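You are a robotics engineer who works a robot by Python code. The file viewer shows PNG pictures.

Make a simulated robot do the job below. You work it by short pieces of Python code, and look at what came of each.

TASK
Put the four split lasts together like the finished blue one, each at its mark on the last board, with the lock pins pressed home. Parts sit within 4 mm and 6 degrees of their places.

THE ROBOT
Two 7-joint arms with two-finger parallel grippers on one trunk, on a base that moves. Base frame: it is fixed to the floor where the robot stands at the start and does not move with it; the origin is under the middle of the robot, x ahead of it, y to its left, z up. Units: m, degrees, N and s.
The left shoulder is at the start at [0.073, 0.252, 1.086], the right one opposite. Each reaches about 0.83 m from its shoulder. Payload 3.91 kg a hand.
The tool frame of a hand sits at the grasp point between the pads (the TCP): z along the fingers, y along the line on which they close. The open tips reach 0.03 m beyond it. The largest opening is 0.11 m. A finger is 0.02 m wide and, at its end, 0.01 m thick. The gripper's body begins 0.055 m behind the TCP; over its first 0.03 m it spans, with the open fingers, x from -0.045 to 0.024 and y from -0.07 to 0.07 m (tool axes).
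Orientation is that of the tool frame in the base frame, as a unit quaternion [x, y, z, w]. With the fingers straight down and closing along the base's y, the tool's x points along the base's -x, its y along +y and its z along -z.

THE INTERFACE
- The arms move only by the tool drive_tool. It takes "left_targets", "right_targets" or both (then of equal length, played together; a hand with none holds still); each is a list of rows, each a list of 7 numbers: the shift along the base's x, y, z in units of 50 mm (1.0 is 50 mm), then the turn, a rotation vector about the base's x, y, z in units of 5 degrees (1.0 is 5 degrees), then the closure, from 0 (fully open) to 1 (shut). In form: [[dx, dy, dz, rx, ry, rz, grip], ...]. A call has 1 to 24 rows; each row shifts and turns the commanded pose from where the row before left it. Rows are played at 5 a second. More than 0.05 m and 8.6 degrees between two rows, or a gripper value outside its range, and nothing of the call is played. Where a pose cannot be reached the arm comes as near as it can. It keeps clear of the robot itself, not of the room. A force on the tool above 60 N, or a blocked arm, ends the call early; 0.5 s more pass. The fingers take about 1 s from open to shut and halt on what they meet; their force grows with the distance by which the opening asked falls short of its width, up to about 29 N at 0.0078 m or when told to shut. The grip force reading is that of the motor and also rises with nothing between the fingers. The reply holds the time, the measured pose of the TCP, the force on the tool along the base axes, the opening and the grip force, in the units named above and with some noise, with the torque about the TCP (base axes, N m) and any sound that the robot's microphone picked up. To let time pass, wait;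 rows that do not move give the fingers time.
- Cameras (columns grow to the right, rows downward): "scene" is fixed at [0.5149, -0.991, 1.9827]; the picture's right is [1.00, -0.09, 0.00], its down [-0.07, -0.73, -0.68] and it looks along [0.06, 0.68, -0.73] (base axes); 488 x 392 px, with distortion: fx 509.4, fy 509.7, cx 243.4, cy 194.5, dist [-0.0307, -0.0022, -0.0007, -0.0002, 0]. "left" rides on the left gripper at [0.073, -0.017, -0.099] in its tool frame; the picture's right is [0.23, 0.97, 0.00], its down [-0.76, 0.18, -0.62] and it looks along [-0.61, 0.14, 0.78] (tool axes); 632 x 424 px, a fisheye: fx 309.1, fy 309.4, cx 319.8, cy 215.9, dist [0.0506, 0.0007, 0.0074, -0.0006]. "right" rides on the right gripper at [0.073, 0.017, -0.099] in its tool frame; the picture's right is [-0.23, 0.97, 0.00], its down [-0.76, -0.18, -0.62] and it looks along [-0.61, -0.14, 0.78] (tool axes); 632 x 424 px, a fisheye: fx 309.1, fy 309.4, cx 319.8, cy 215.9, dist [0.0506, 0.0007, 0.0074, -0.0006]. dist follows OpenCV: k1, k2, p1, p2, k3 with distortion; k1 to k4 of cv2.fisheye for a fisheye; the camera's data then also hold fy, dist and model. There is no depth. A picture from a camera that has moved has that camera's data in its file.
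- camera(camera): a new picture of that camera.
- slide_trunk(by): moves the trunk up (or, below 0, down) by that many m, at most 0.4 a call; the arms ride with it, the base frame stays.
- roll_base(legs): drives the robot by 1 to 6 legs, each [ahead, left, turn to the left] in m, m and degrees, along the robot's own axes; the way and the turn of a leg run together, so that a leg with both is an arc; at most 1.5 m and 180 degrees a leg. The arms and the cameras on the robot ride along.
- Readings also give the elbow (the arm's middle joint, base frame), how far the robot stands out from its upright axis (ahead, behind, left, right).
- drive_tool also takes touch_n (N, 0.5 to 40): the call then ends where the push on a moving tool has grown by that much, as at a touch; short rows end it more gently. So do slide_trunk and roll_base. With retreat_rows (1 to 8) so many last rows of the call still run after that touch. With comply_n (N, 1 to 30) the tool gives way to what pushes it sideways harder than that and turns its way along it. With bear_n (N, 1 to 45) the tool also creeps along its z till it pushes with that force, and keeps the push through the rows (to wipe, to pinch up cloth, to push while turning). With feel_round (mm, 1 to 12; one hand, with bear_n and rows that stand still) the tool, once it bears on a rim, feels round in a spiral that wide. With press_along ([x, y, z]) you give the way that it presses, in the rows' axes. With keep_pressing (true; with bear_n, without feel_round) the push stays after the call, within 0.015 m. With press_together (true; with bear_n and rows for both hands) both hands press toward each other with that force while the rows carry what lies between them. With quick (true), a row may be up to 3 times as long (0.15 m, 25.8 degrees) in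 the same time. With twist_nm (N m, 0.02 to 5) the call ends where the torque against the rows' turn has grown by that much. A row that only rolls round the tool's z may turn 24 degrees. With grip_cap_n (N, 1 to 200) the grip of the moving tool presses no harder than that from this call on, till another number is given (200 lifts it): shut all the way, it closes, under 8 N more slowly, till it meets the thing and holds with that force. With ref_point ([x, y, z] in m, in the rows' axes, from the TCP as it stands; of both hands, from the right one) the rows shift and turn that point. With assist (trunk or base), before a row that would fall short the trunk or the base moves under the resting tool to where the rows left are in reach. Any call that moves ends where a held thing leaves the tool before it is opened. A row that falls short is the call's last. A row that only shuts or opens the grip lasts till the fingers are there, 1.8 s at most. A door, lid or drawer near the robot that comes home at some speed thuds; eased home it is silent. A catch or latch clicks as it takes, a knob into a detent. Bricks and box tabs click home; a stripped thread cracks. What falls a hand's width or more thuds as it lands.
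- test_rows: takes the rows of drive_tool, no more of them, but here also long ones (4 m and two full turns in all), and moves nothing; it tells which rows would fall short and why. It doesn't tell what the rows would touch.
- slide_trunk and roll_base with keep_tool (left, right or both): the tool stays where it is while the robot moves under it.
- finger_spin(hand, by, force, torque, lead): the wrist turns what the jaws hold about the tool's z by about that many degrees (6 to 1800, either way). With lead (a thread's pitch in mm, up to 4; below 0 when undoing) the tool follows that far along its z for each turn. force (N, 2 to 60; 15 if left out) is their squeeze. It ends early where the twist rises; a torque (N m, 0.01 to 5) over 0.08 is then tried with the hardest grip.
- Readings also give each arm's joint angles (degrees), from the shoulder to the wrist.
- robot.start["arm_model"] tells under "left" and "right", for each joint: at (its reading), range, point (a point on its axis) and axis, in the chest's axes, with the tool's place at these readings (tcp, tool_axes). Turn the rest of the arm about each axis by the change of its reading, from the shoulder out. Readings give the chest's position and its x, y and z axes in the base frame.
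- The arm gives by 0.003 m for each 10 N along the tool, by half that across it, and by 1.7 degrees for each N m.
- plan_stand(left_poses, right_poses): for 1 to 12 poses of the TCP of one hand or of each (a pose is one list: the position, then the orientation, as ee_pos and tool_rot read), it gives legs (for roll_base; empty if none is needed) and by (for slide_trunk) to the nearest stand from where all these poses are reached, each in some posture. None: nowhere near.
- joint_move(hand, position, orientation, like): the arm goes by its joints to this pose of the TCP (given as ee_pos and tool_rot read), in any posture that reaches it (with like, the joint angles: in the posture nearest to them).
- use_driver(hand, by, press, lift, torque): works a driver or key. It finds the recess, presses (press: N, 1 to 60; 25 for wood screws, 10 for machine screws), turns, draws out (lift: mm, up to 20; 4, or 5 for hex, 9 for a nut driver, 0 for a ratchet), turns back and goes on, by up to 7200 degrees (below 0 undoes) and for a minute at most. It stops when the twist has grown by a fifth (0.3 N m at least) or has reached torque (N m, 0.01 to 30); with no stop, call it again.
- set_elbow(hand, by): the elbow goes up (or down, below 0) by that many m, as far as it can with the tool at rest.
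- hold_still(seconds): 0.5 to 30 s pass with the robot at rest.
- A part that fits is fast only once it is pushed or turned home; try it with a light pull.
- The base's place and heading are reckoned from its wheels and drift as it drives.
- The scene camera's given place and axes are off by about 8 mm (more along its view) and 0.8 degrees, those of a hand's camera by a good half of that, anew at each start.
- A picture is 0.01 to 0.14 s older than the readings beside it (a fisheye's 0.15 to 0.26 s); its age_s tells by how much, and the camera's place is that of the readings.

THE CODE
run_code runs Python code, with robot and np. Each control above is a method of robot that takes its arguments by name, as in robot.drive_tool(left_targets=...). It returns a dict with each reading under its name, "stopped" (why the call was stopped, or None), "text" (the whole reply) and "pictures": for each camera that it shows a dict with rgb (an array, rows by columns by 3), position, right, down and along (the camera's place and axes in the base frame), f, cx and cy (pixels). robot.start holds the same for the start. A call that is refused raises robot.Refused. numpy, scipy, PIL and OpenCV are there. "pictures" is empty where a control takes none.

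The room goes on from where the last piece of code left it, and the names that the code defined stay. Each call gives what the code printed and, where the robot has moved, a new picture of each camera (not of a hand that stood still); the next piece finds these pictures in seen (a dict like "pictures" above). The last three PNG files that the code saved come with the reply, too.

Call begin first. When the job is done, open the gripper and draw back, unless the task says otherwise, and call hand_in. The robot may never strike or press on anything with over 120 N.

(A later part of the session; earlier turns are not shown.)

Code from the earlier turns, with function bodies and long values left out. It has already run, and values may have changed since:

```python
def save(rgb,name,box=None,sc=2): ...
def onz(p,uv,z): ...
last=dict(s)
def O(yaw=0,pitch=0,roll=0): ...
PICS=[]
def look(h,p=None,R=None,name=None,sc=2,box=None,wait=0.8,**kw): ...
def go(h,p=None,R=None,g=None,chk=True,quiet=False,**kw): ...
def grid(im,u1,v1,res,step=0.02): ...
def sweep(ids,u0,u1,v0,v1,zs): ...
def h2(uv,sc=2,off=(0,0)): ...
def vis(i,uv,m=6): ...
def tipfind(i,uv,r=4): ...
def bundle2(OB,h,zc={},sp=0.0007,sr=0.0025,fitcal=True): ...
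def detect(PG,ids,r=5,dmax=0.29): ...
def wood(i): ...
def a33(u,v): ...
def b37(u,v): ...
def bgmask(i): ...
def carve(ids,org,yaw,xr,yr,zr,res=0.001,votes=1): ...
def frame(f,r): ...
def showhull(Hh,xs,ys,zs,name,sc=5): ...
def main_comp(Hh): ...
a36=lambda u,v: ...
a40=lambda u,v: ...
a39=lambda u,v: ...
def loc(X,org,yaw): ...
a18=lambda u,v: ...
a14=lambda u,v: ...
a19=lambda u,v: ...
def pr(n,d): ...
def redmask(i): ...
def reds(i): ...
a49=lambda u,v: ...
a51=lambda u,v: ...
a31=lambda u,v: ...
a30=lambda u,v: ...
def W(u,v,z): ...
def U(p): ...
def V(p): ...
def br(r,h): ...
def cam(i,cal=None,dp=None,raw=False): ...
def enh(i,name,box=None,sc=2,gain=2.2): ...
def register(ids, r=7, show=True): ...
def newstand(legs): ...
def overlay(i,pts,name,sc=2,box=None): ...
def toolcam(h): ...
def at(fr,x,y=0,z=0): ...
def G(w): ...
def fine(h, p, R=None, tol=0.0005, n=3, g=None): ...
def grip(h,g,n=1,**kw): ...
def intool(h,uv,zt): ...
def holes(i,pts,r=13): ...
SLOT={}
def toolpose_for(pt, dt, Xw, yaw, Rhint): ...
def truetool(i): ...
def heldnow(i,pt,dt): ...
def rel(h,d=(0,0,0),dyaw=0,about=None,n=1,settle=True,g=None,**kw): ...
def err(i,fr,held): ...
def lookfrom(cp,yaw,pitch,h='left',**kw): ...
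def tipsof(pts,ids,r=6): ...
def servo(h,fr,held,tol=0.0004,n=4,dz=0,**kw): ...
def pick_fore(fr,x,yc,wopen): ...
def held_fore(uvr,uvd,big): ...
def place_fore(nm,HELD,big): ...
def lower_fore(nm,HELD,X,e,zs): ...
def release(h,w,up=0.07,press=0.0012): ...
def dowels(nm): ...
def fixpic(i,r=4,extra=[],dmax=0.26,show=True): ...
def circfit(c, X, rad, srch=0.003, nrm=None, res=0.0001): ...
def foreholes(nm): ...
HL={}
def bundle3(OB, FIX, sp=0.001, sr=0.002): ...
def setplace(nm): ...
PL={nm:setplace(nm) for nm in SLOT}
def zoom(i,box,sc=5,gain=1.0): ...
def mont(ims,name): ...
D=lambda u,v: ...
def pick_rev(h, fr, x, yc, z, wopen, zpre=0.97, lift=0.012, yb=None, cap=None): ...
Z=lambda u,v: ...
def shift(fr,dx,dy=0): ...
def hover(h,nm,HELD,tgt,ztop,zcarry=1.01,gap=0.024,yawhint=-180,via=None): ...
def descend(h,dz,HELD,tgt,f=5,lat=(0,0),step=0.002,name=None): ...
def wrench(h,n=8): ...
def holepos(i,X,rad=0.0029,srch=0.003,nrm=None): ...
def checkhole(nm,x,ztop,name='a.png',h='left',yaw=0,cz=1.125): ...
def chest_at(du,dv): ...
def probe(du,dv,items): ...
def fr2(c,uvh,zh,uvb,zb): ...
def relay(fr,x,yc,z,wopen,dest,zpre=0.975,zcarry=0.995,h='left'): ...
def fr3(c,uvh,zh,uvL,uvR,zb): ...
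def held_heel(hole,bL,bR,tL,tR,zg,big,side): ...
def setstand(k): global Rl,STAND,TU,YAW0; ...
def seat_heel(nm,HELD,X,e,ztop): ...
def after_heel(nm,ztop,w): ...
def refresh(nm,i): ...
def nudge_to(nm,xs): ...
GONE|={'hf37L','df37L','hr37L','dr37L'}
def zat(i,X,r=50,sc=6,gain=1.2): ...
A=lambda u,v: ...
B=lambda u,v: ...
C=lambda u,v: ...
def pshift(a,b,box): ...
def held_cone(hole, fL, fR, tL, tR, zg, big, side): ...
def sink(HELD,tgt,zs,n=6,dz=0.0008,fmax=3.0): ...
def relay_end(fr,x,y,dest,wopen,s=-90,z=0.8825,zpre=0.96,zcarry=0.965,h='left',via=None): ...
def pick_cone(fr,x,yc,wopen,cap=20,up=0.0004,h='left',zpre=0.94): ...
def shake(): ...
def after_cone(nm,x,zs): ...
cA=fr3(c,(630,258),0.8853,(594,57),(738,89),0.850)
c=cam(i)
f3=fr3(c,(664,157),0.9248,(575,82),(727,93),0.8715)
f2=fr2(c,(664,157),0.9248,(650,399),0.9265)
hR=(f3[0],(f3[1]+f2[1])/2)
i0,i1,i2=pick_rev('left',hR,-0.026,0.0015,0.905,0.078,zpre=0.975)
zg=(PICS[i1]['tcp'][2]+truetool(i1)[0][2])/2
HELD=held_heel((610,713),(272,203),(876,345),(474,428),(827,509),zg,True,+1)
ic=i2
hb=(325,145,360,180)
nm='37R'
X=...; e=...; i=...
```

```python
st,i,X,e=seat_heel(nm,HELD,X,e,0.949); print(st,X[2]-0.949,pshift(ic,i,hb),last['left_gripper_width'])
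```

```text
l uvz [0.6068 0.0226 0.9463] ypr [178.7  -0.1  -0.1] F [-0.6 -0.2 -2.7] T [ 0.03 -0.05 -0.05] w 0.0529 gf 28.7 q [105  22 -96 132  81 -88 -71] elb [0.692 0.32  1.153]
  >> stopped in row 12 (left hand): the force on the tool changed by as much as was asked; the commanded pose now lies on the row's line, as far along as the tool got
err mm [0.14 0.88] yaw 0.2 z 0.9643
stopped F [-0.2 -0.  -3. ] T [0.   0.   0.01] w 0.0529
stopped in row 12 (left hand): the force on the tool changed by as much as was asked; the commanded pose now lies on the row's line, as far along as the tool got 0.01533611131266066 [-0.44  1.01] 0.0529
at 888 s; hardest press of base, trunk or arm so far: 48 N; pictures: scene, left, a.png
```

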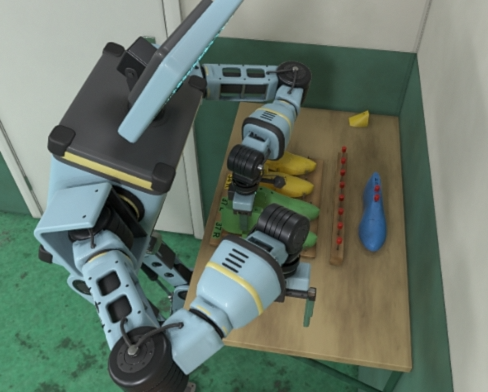

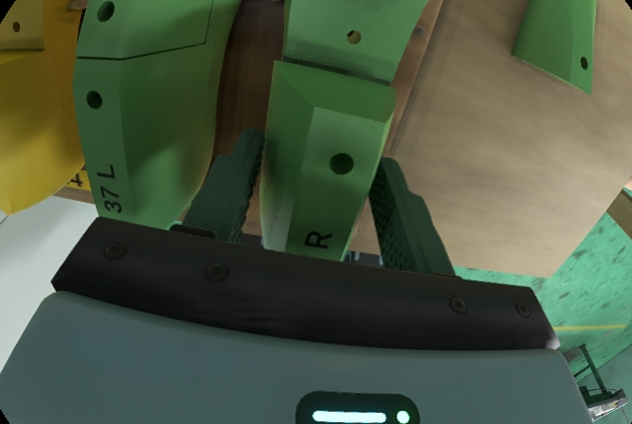

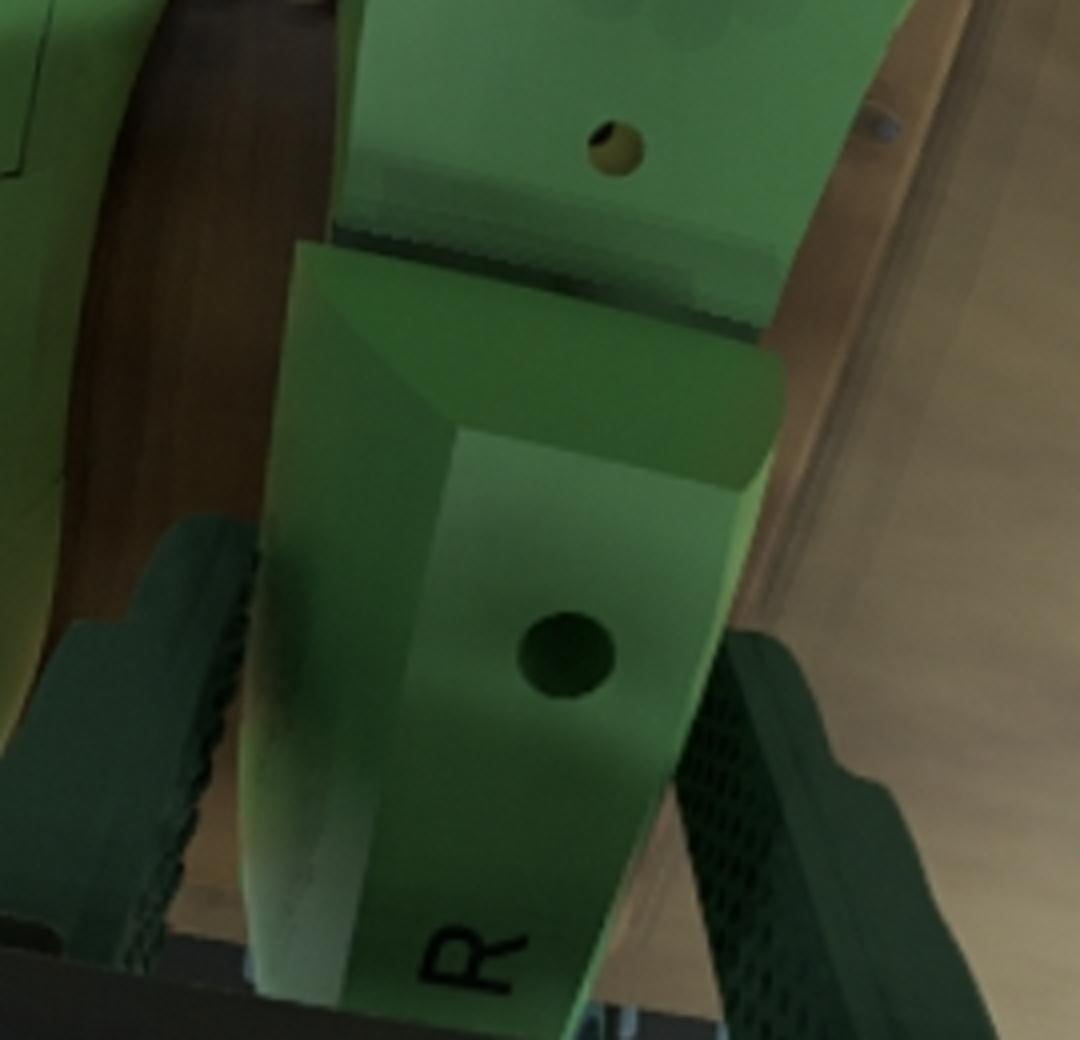

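```python
rel('left',[0,0,0.001]); rel('left',[-0.001,-0.0007,0],n=2)
tgt=shift(PL[nm],-0.002)
st,i,X,e=descend('left',0.007,HELD,tgt,step=0.001,f=4,name='a.png'); print(X[2]-0.949,pshift(ic,i,hb))
```

```text
err mm [-1.04  0.48] yaw 0.34 z 0.9608
free F [ 1.  -0.7 -1.8] T [ 0.01 -0.07 -0.03] w 0.0529
0.011841573070717093 [-0.61  1.48]
at 891 s; hardest press of base, trunk or arm so far: 48 N; pictures: scene, left, a.png
```

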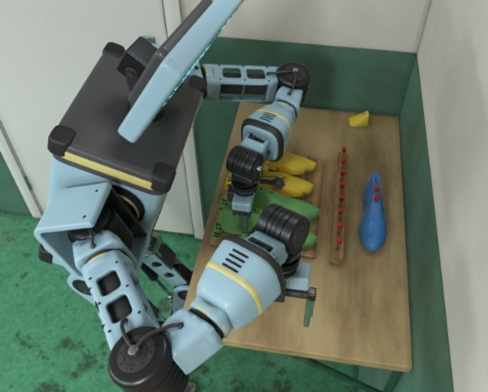

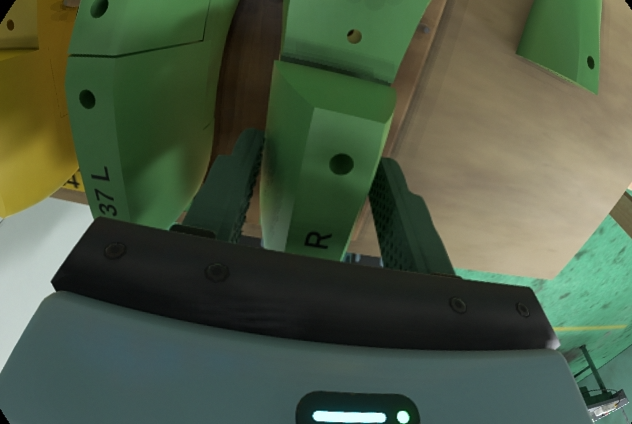

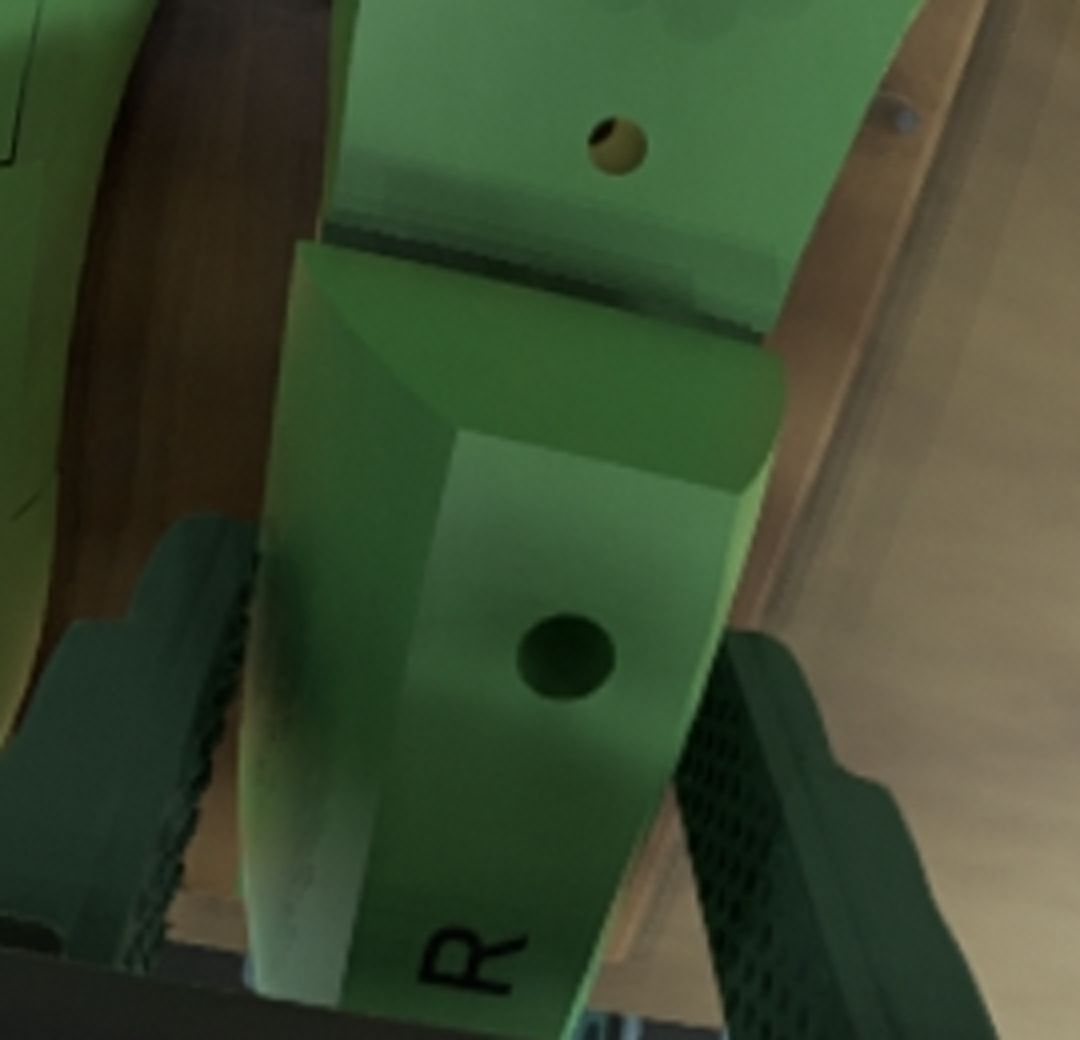

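```python
def sinkc(HELD,tgt,zs,F0,n=12,dz=0.0012,fmax=3.0,gain=0.00025):
    lat=np.zeros(2)
    for k in range(n):
        rel('left',[lat[0],lat[1],-dz]); i=look('left',wait=0.6); fixpic(i,show=False); X,e,dy=err(i,tgt,HELD)
        F=V(last['left_mean force'])-[0,0,F0]; print('  F',F.round(2),'T',V(last['left_torque']).round(2),'above seat',round((X[2]-zs)*1000,1),pshift(ic,i,hb))
        lat=np.clip(np.where(np.abs(F[:2])>0.5,F[:2]*gain,0),-0.0005,0.0005)
        if F[2]>fmax: break
    save(PICS[i]['rgb'],'a.png',(200,0,470,260),4); return i,X,e
rel('left',[0.0006,-0.0002,0])
i,X,e=sinkc(HELD,tgt,0.949,-2.7,n=13,fmax=4.5)
```

```text
err mm [-0.88  0.43] yaw 0.27 z 0.9592
  F [0.11 0.08 0.09] T [ 0.01 -0.02  0.01] above seat 10.2 [-0.63  1.57]
err mm [-1.    0.23] yaw 0.27 z 0.9564
  F [ 0.26 -0.04  0.31] T [ 0.02 -0.    0.02] above seat 7.4 [-0.63  1.62]
err mm [-0.8   0.01] yaw 0.3 z 0.9558
  F [0.07 0.28 0.31] T [-0.02 -0.05 -0.01] above seat 6.8 [-0.68  1.67]
err mm [-0.64 -0.34] yaw 0.29 z 0.9552
  F [-0.44 -0.17  0.36] T [-0.04 -0.03 -0.04] above seat 6.2 [-0.69  1.71]
err mm [-0.9   0.26] yaw 0.28 z 0.9527
  F [-0.17  0.26  0.19] T [-0.   -0.02 -0.03] above seat 3.7 [-0.7   2.04]
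err mm [-1.15  1.37] yaw 0.25 z 0.9507
  F [-0.14 -0.84  0.14] T [-0.02 -0.05  0.  ] above seat 1.7 [-0.76  2.11]
err mm [-0.51 -0.46] yaw 0.26 z 0.9508
  F [-0.67 -0.2  -0.02] T [-0.02  0.    0.  ] above seat 1.8 [-0.81  2.21]
err mm [-0.51 -0.38] yaw 0.31 z 0.9495
  F [-0.57 -0.19  0.32] T [ 0.02 -0.05 -0.02] above seat 0.5 [-0.85  2.22]
err mm [-0.42 -1.04] yaw 0.29 z 0.9484
  F [-0.53  0.27  0.39] T [-0.01 -0.02  0.02] above seat -0.6 [-0.89  2.28]
err mm [-0.35 -1.05] yaw 0.23 z 0.9477
  F [0.39 0.26 1.59] T [ 0.01  0.02 -0.04] above seat -1.3 [-0.71  2.06]
err mm [-0.37 -1.12] yaw 0.32 z 0.947
  F [ 0.04 -0.6   4.21] T [ 0.04 -0.01  0.02] above seat -2.0 [ 0.25 -0.19]
err mm [-0.48 -0.93] yaw 0.29 z 0.947
  F [ 0.31 -1.76  7.96] T [ 0.05  0.02 -0.01] above seat -2.0 [ 0.27 -0.38]
at 905 s; hardest press of base, trunk or arm so far: 48 N; pictures: scene, left, a.png
```

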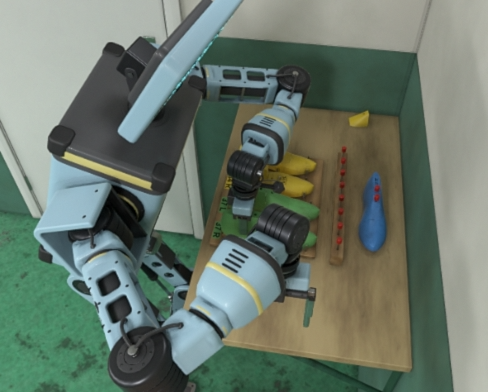

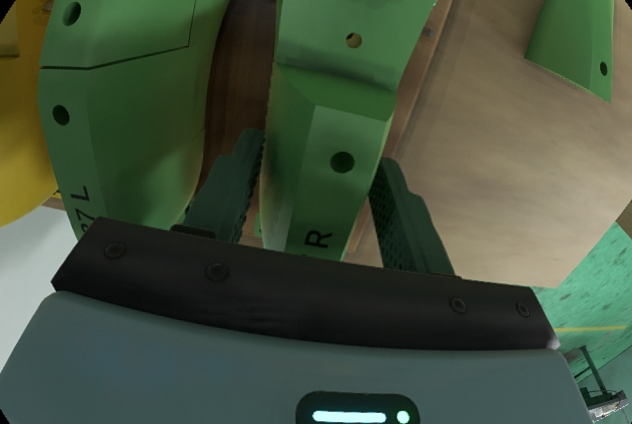

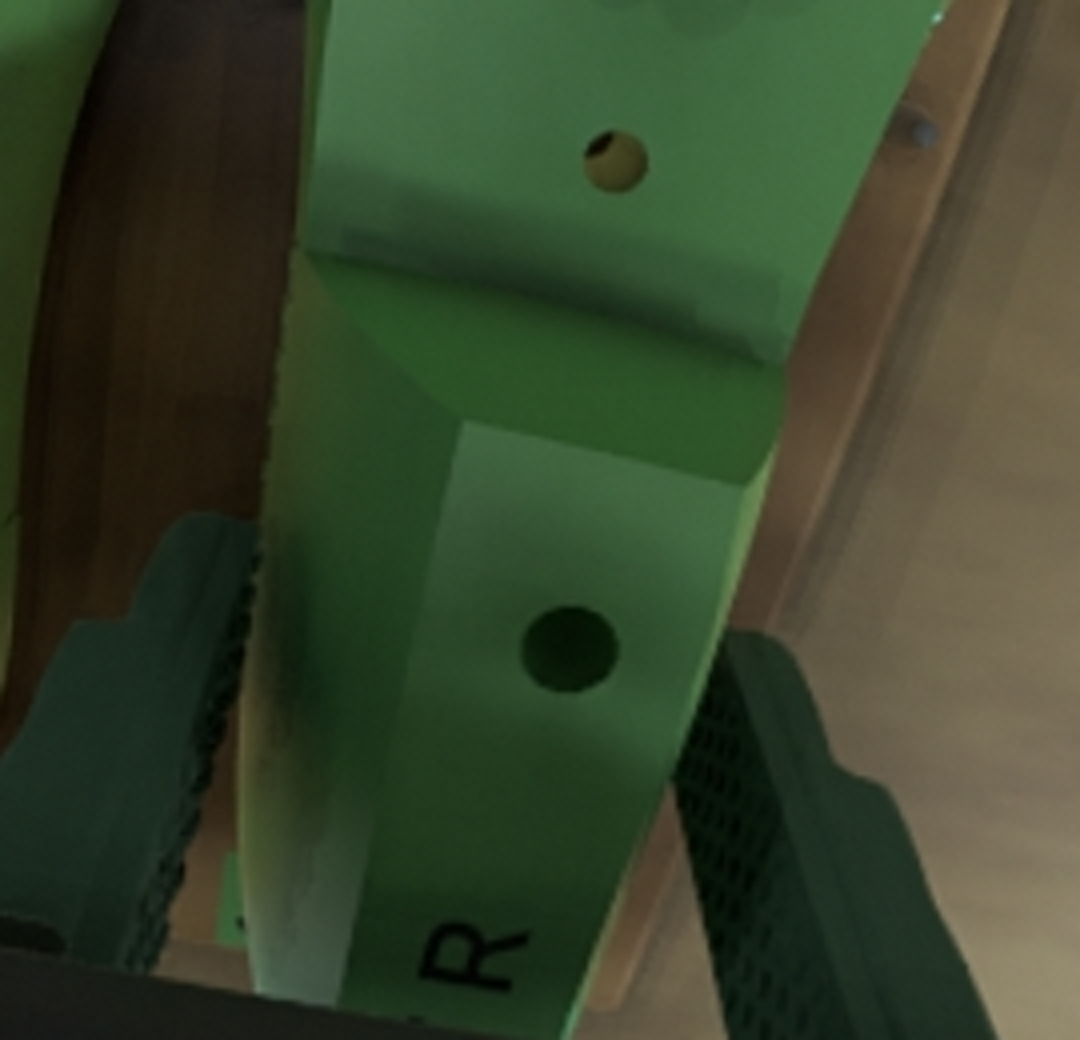

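```python
rel('left',[0,-0.0002,0.0008])
i=look('left',wait=0.5); print('fore hole vs mark',loc(holepos(i,HL['hf'+nm],srch=0.0035)[0],*SLOT[nm]))
i=after_heel(nm,0.9495,0.070); br(last,'left')
```

```text
fore hole vs mark [ 30.6   0.2 902.1]
l uvz [0.607  0.0219 0.9283] ypr [178.6  -0.1  -0.1] F [0.  0.3 5.8] T [0.06 0.04 0.  ] w 0.0526 gf 27.8 q [103  22 -98 131  78 -87 -71] elb [0.691 0.318 1.144]
grip w 0.0698 f 0.1 F [0.3 0.3 0.5]
fix 260 n 4 dp mm [ 0.4  0.1 -0.3] deg [ 0.01  0.02 -0.05] res 0.24
top hole [ -1.5   0.8 949.5] 0.32 0.0034 cam [   0.4   -1.2 1123.5]
fore hole [ 29.4   0.2 902.1] slot [ 29.9   0.7 902.1]
dowel [ 54.5   0.1 912.1]
l uvz [0.6694 0.0365 1.0036] ypr [-0.3 18.   0. ] F [ 0.  -0.5 -0.3] T [-0.01  0.05  0.  ] w 0.0896 gf 0.1 q [114  26 -94 113 109 -88  86] elb [0.685 0.342 1.202]
at 917 s; hardest press of base, trunk or arm so far: 48 N; pictures: scene, left, a.png
```

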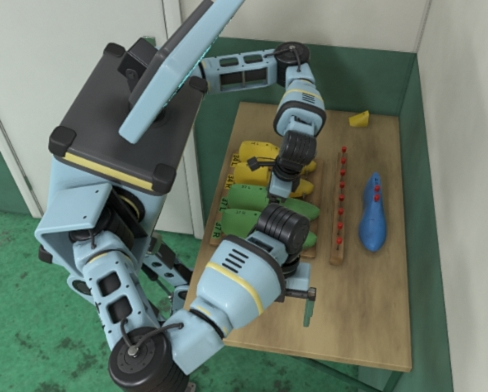

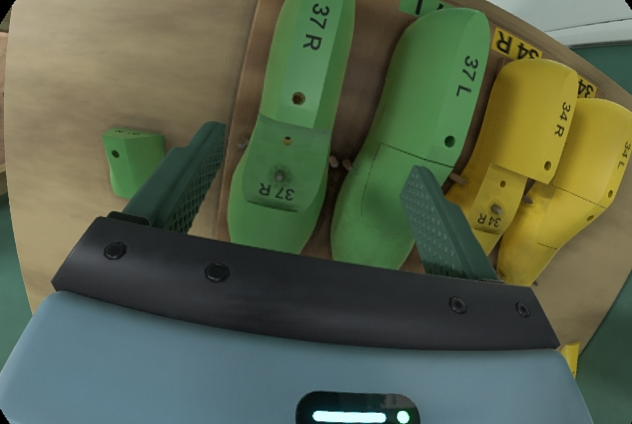

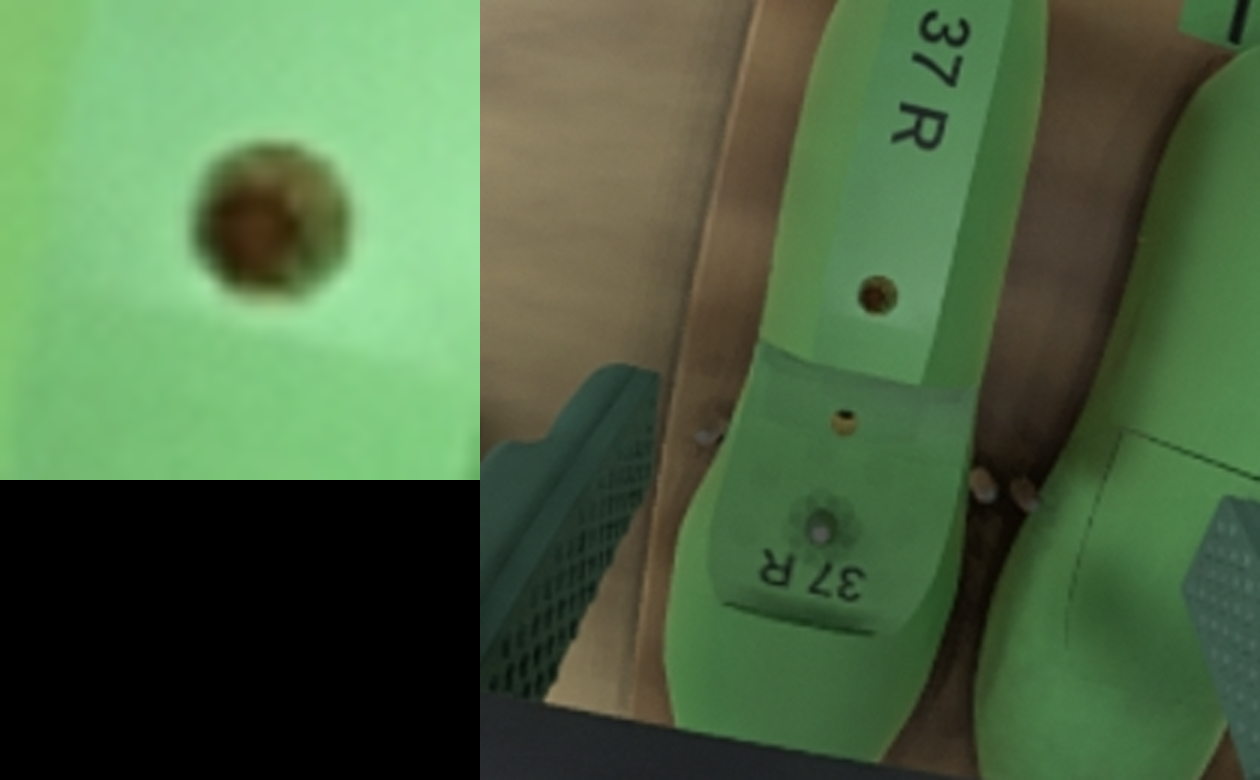

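```python
p=U(last['right_ee_pos']); print(p,U(last['right_elbow'])); go('right',(0.70,-0.47,1.12)); 
go('left',(0.70,-0.05,1.03),O(-90),quiet=True)
i=look('left',at(cA,0.0,0,0.95),O(cA[1]-180),g=G(0.07)); fixpic(i); br(last,'left')
overlay(i,[at(cA,0,0,0.8853),at(cA,0.0503,0.0219,0.85),at(cA,0.0503,-0.0237,0.85)],'a.png')
```

```text
[ 0.7212 -0.345   1.1186] [ 0.548  -0.5511  1.254 ]
r uvz [ 0.6985 -0.47    1.1202] ypr [-90.8 -14.7   0.3] F [-0.   0.2 -0.4] T [ 0.02 -0.03 -0.01] w 0.1102 gf 0.0 q [130  78 -92 119 -90 113 -51] elb [ 0.457 -0.599  1.228]
fix 261 n 2 dp mm [-0.4  0.8 -0.5] deg [-0.01 -0.03  0.01] res 0.36
l uvz [ 0.6993 -0.1208  0.949 ] ypr [-178.5   -0.1    0.1] F [ 0.3 -0.5 -0.3] T [-0.02 -0.01  0.  ] w 0.0697 gf 0.0 q [106  -1 -96  94  86 -85 -83] elb [0.702 0.189 1.17 ]
at 926 s; hardest press of base, trunk or arm so far: 48 N; pictures: scene, right, left, a.png
```

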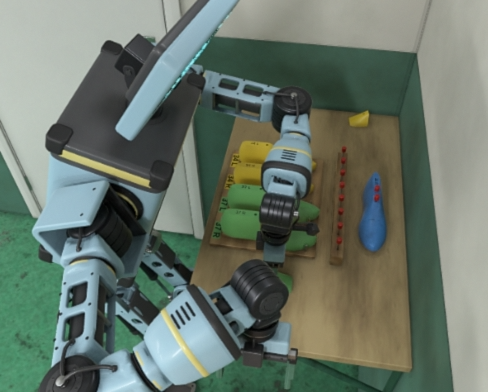

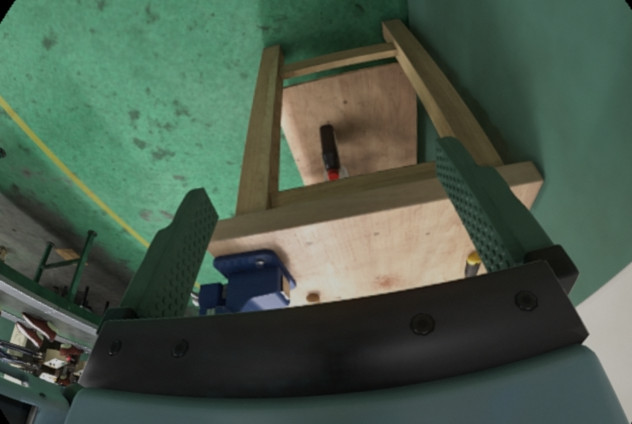

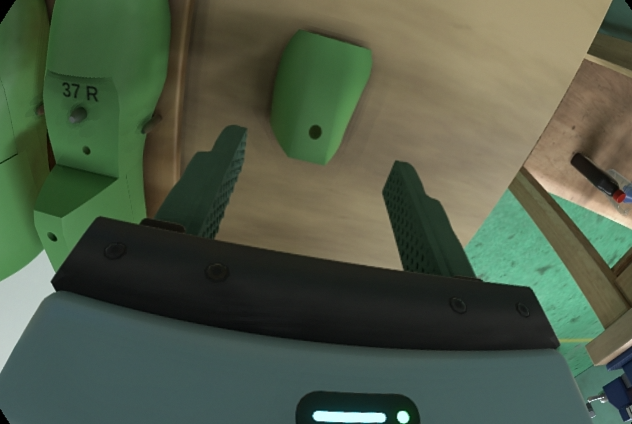

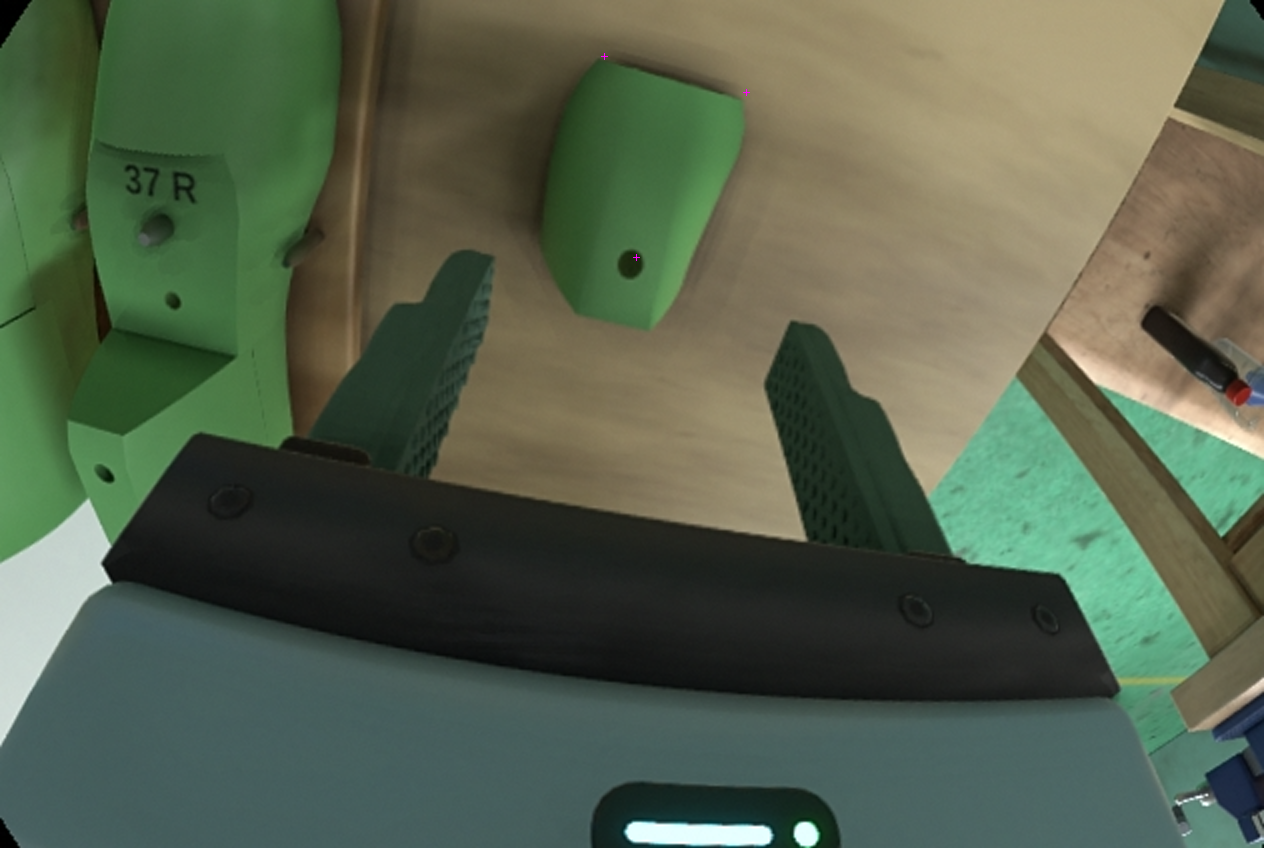

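```python
cA=fr3(cam(i,raw=True),(630,264),0.8853,(602,60),(742,99),0.850)
i0,i1,i2=pick_cone(cA,-0.003,0.0027,0.068); ic=i2; hb=(298,180,332,212)
i=shake()
```

```text
(array([ 0.6973, -0.1197]), np.float64(0.14679554283780355)) [ 51.   22.4 850. ] [ 51. -23. 850.]
l uvz [ 0.6957 -0.1186  0.8799] ypr [-179.8   -0.1    0.1] F [-0.4 -0.2  1.1] T [0.   0.   0.01] w 0.0673 gf 0.1 q [ 100   -2 -102   91   80  -79  -85] elb [0.695 0.184 1.135]
  >> stopped in row 7 (left hand): the force on the tool changed by as much as was asked; the commanded pose now lies on the row's line, as far along as the tool got
before [ 0.6957 -0.1197  0.8809] [-0.3, -0.32, 0.31]
grip w 0.0532 f 18.7 F [-0.1 -0.5 -0.3]
shut [ 0.6957 -0.1195  0.8808] [-0.24, 0.23, 0.35] 0.0532
lifted [ 0.6946 -0.1205  0.8887] [-0.13, 0.18, -0.75] 0.0532 18.0
after shake 0.0532 [0.04, -0.22, -0.59] [ 0.02 -0.11]
at 942 s; hardest press of base, trunk or arm so far: 48 N; pictures: scene, left, a.png, b.png
```

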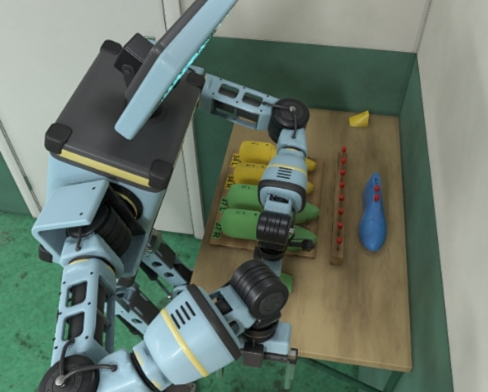

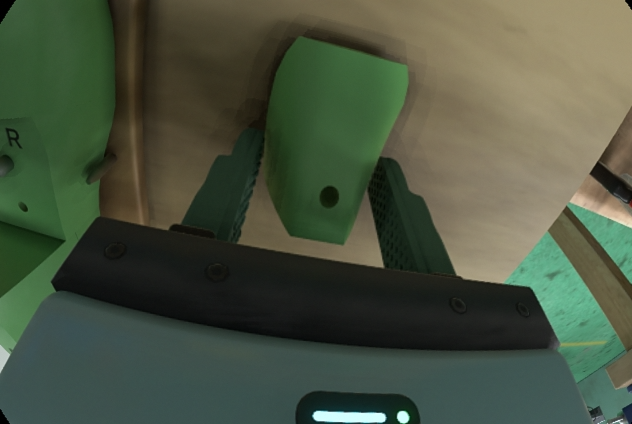

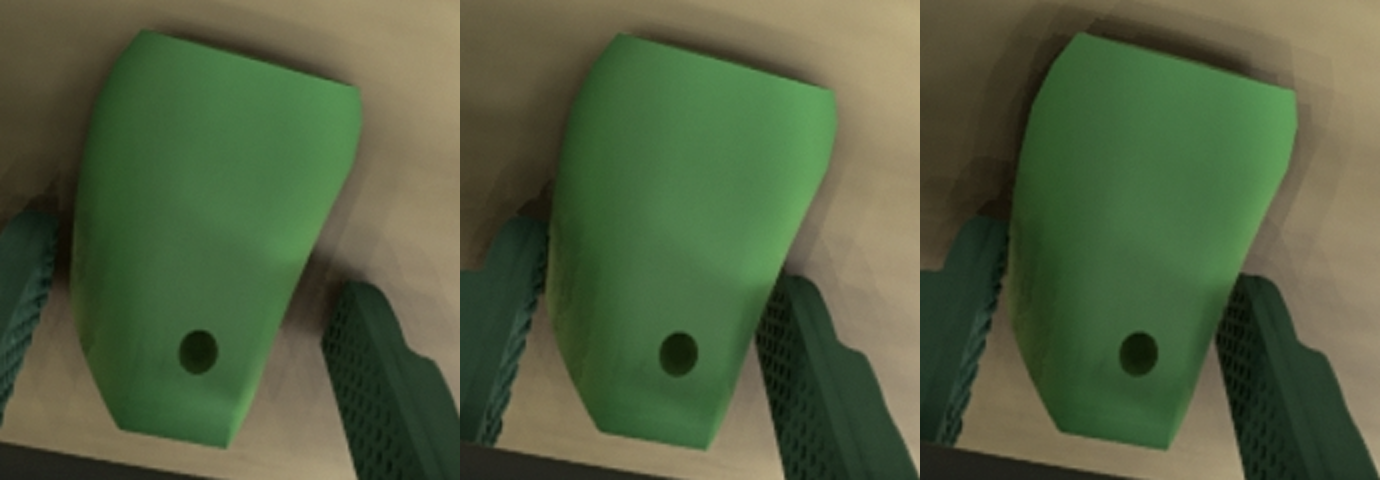

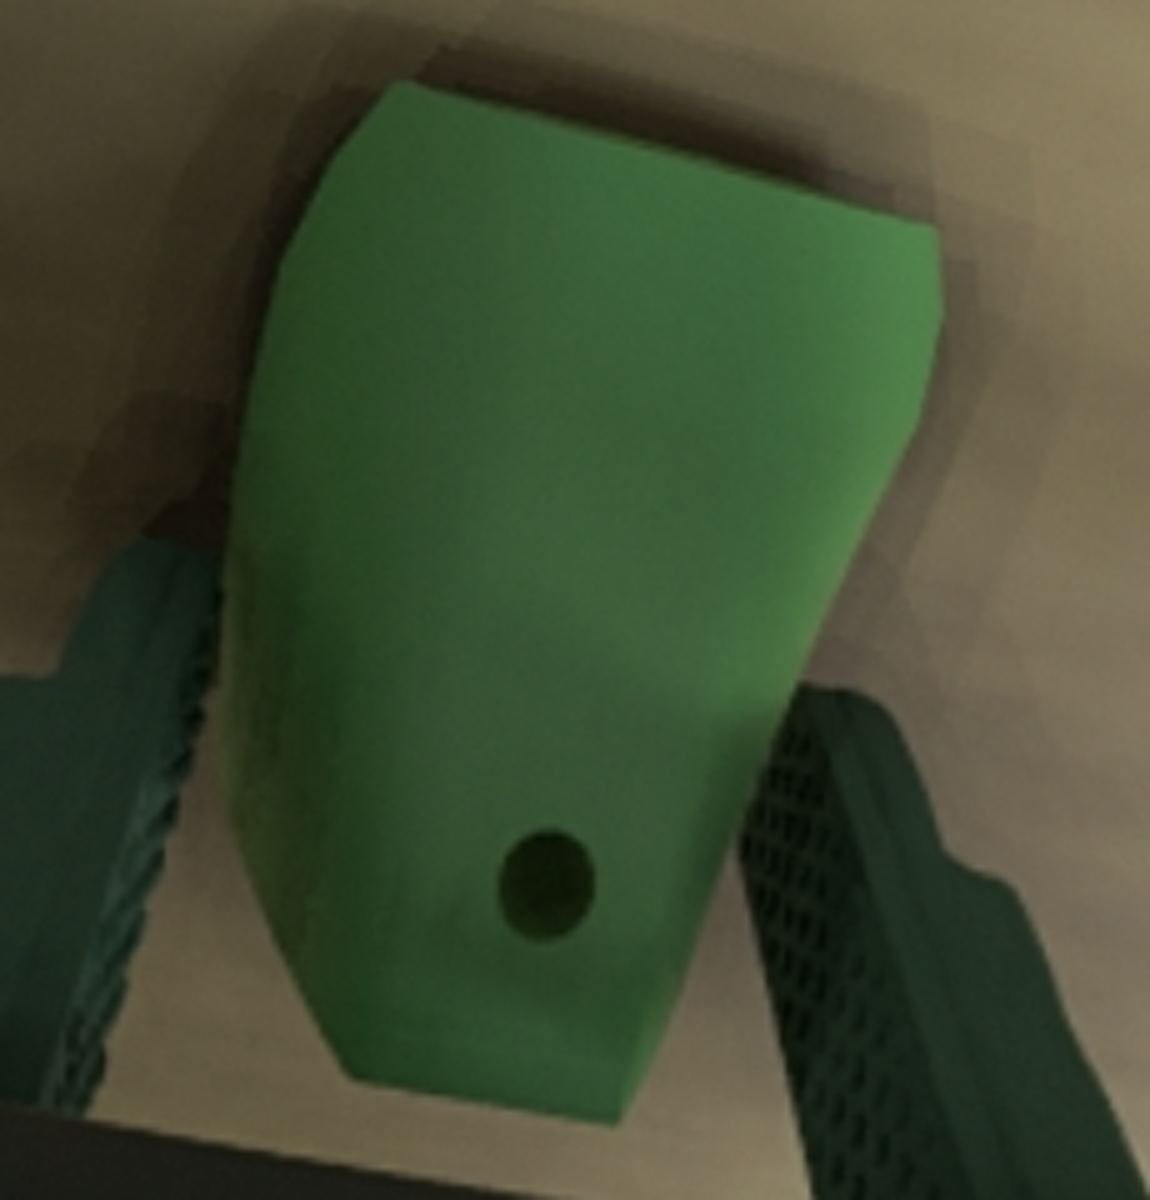

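```python
HELD=held_cone((547,885),(401,80),(937,228),(352,1078),(618,1126),0.8797,True,+1); hb=(312,180,346,212)
nm='37R'; CT=(HL['hf'+nm][:2].copy(),PL[nm][1]); zs=0.902+0.0353
GONE.update({'hf'+nm,'df'+nm})
def cone_approach():
    i,X,e,dy=hover('left',nm,HELD,shift(CT,0.003),zs,zcarry=1.0,gap=0.03,via=VIA)
    print(pshift(ic,i,hb),last['left_gripper_width'])
    st,i,X,e=descend('left',X[2]-zs-0.011,HELD,CT,f=3,step=0.0015)
    if not st:
        r=rel('left',[-(e[0]+0.0010),-e[1],0],n=5,touch_n=2)
        i=look('left',wait=0.5); fixpic(i); X,e,dy=err(i,CT,HELD); print(V(last['left_mean force']))
    save(PICS[i]['rgb'],'b.png',(200,0,470,260),4); return i,X,e
VIA=None
i,X,e=cone_approach()
```

```text
hole [ 3.1  3.8 -5.6] yaw 0.24 0.46 widths 46.5 21.7
hole 0.0 0.0
fL 50.9 24.4
fR 50.9 -22.1
tL -15.4 11.9
tR -15.5 -9.8
fix 266 n 5 dp mm [-0.7  1.9  0.7] deg [0.06 0.09 0.02] res 0.31
err mm [1.81 2.59] yaw -0.1 z 0.9872
err mm [-1.53 -0.9 ] yaw -0.2 z 0.9679
err mm [-0.48 -0.09] yaw -0.2 z 0.9683
fix 268 n 5 dp mm [-0.7  1.7 -0.2] deg [-0.02  0.07 -0.05] res 0.33
l uvz [0.6638 0.0235 0.9637] ypr [179.   0.   0.] F [-0.   0.6 -1. ] T [-0.01  0.03 -0.02] w 0.0532 gf 18.1 q [106  24 -95 123  84 -86 -81] elb [0.686 0.33  1.179]
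[ 0.17 -0.41] 0.0532
err mm [ 1.78 -0.5 ] yaw -0.28 z 0.9483
free F [-0.3  0.1 -0.4] T [-0.01  0.04 -0.04] w 0.0532
fix 270 n 5 dp mm [-0.4  0.3 -1.4] deg [-0.02  0.05 -0.14] res 0.36
err mm [-0.19  0.53] yaw -0.33 z 0.9473
[ 0.0241  0.1092 -0.73  ]
at 955 s; hardest press of base, trunk or arm so far: 48 N; pictures: scene, left, a.png, b.png
```

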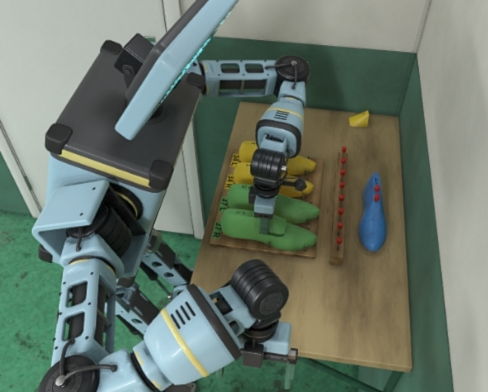

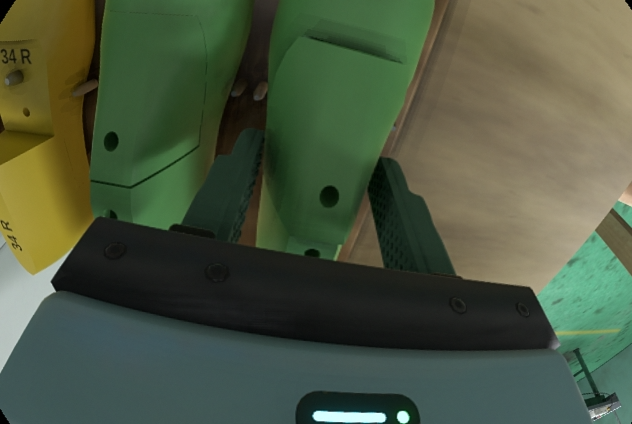

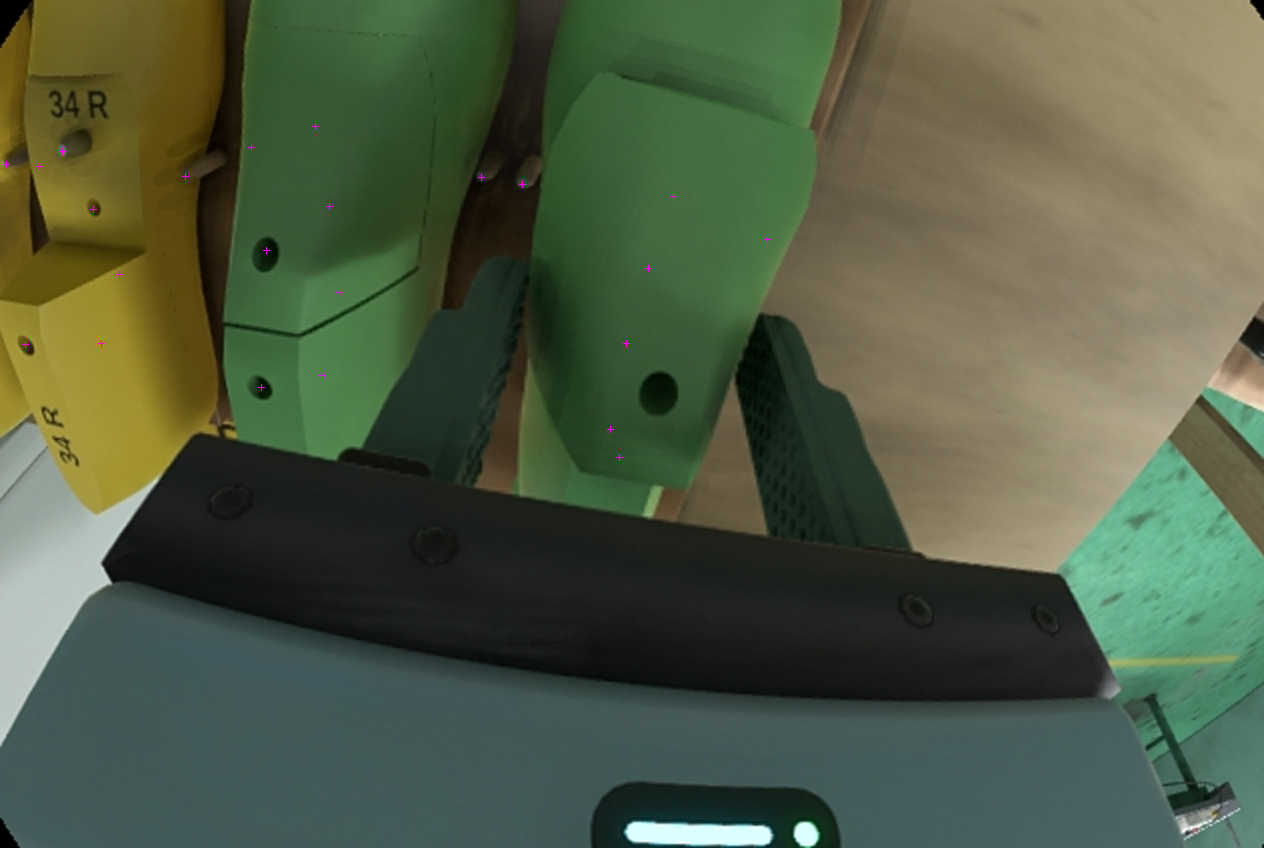

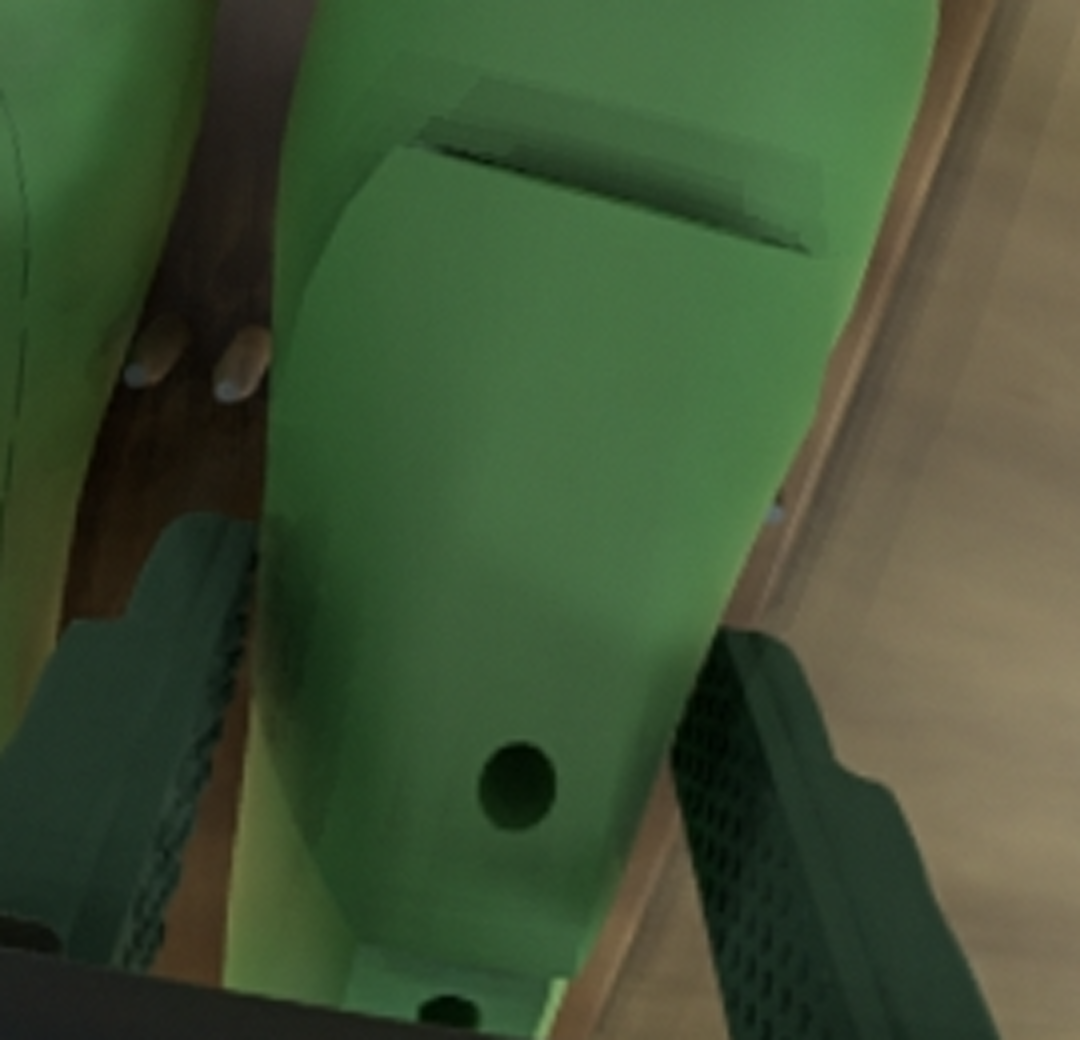

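```python
r=rel('left',[-0.0006,-0.0002,0],dyaw=0.3,about=X,n=3,touch_n=2)
i,X,e=sinkc(HELD,CT,zs,-0.7,n=13,dz=0.0011,fmax=2.2); print(last['left_gripper_width'])
```

```text
err mm [-0.96 -0.64] yaw -0.03 z 0.9467
  F [ 0.08 -0.15 -0.08] T [-0.02  0.03 -0.02] above seat 9.4 [ 0.17 -0.57]
err mm [-1.28  0.45] yaw 0.19 z 0.9447
  F [0.17 0.13 0.31] T [-0.02  0.05 -0.01] above seat 7.4 [ 0.19 -0.62]
err mm [-0.62 -0.69] yaw 0.37 z 0.9437
  F [0.26 0.08 0.27] T [0.01 0.03 0.  ] above seat 6.4 [ 0.19 -0.64]
err mm [-0.93  0.31] yaw 0.22 z 0.9436
  F [-0.02  0.06  0.27] T [-0.02  0.    0.01] above seat 6.3 [ 0.2  -0.61]
err mm [-0.79  0.12] yaw 0.24 z 0.9424
  F [ 0.09 -0.88  0.45] T [-0.05  0.03 -0.04] above seat 5.1 [-0.57  1.05]
err mm [-0.77 -0.47] yaw 0.13 z 0.9415
  F [ 0.63 -1.43  1.04] T [-0.01 -0.03  0.  ] above seat 4.2 [-0.68  1.32]
err mm [-0.7  -0.56] yaw 0.35 z 0.9403
  F [ 0.08 -0.23  0.11] T [-0.02 -0.01 -0.02] above seat 3.0 [-0.61  0.96]
err mm [-0.87 -0.55] yaw 0.27 z 0.9393
  F [-0.26  0.18  0.12] T [-0.01  0.02 -0.01] above seat 2.0 [-0.54  0.73]
err mm [-0.77 -0.55] yaw 0.27 z 0.9382
  F [-0.13 -0.04  0.31] T [-0.    0.05  0.01] above seat 0.9 [-0.56  0.72]
err mm [-0.84 -0.52] yaw 0.02 z 0.938
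  F [-0.37 -0.04  0.1 ] T [ 0.    0.03 -0.02] above seat 0.7 [-0.55  0.71]
err mm [-0.85 -0.47] yaw 0.19 z 0.9363
  F [-0.22 -0.23  0.76] T [ 0.01  0.04 -0.02] above seat -1.0 [-0.56  0.7 ]
err mm [-0.86 -0.47] yaw 0.15 z 0.936
  F [-0.02  0.43  3.61] T [ 0.03 -0.01  0.01] above seat -1.3 [-0.23 -0.2 ]
0.0531
at 970 s; hardest press of base, trunk or arm so far: 48 N; pictures: scene, left, a.png
```

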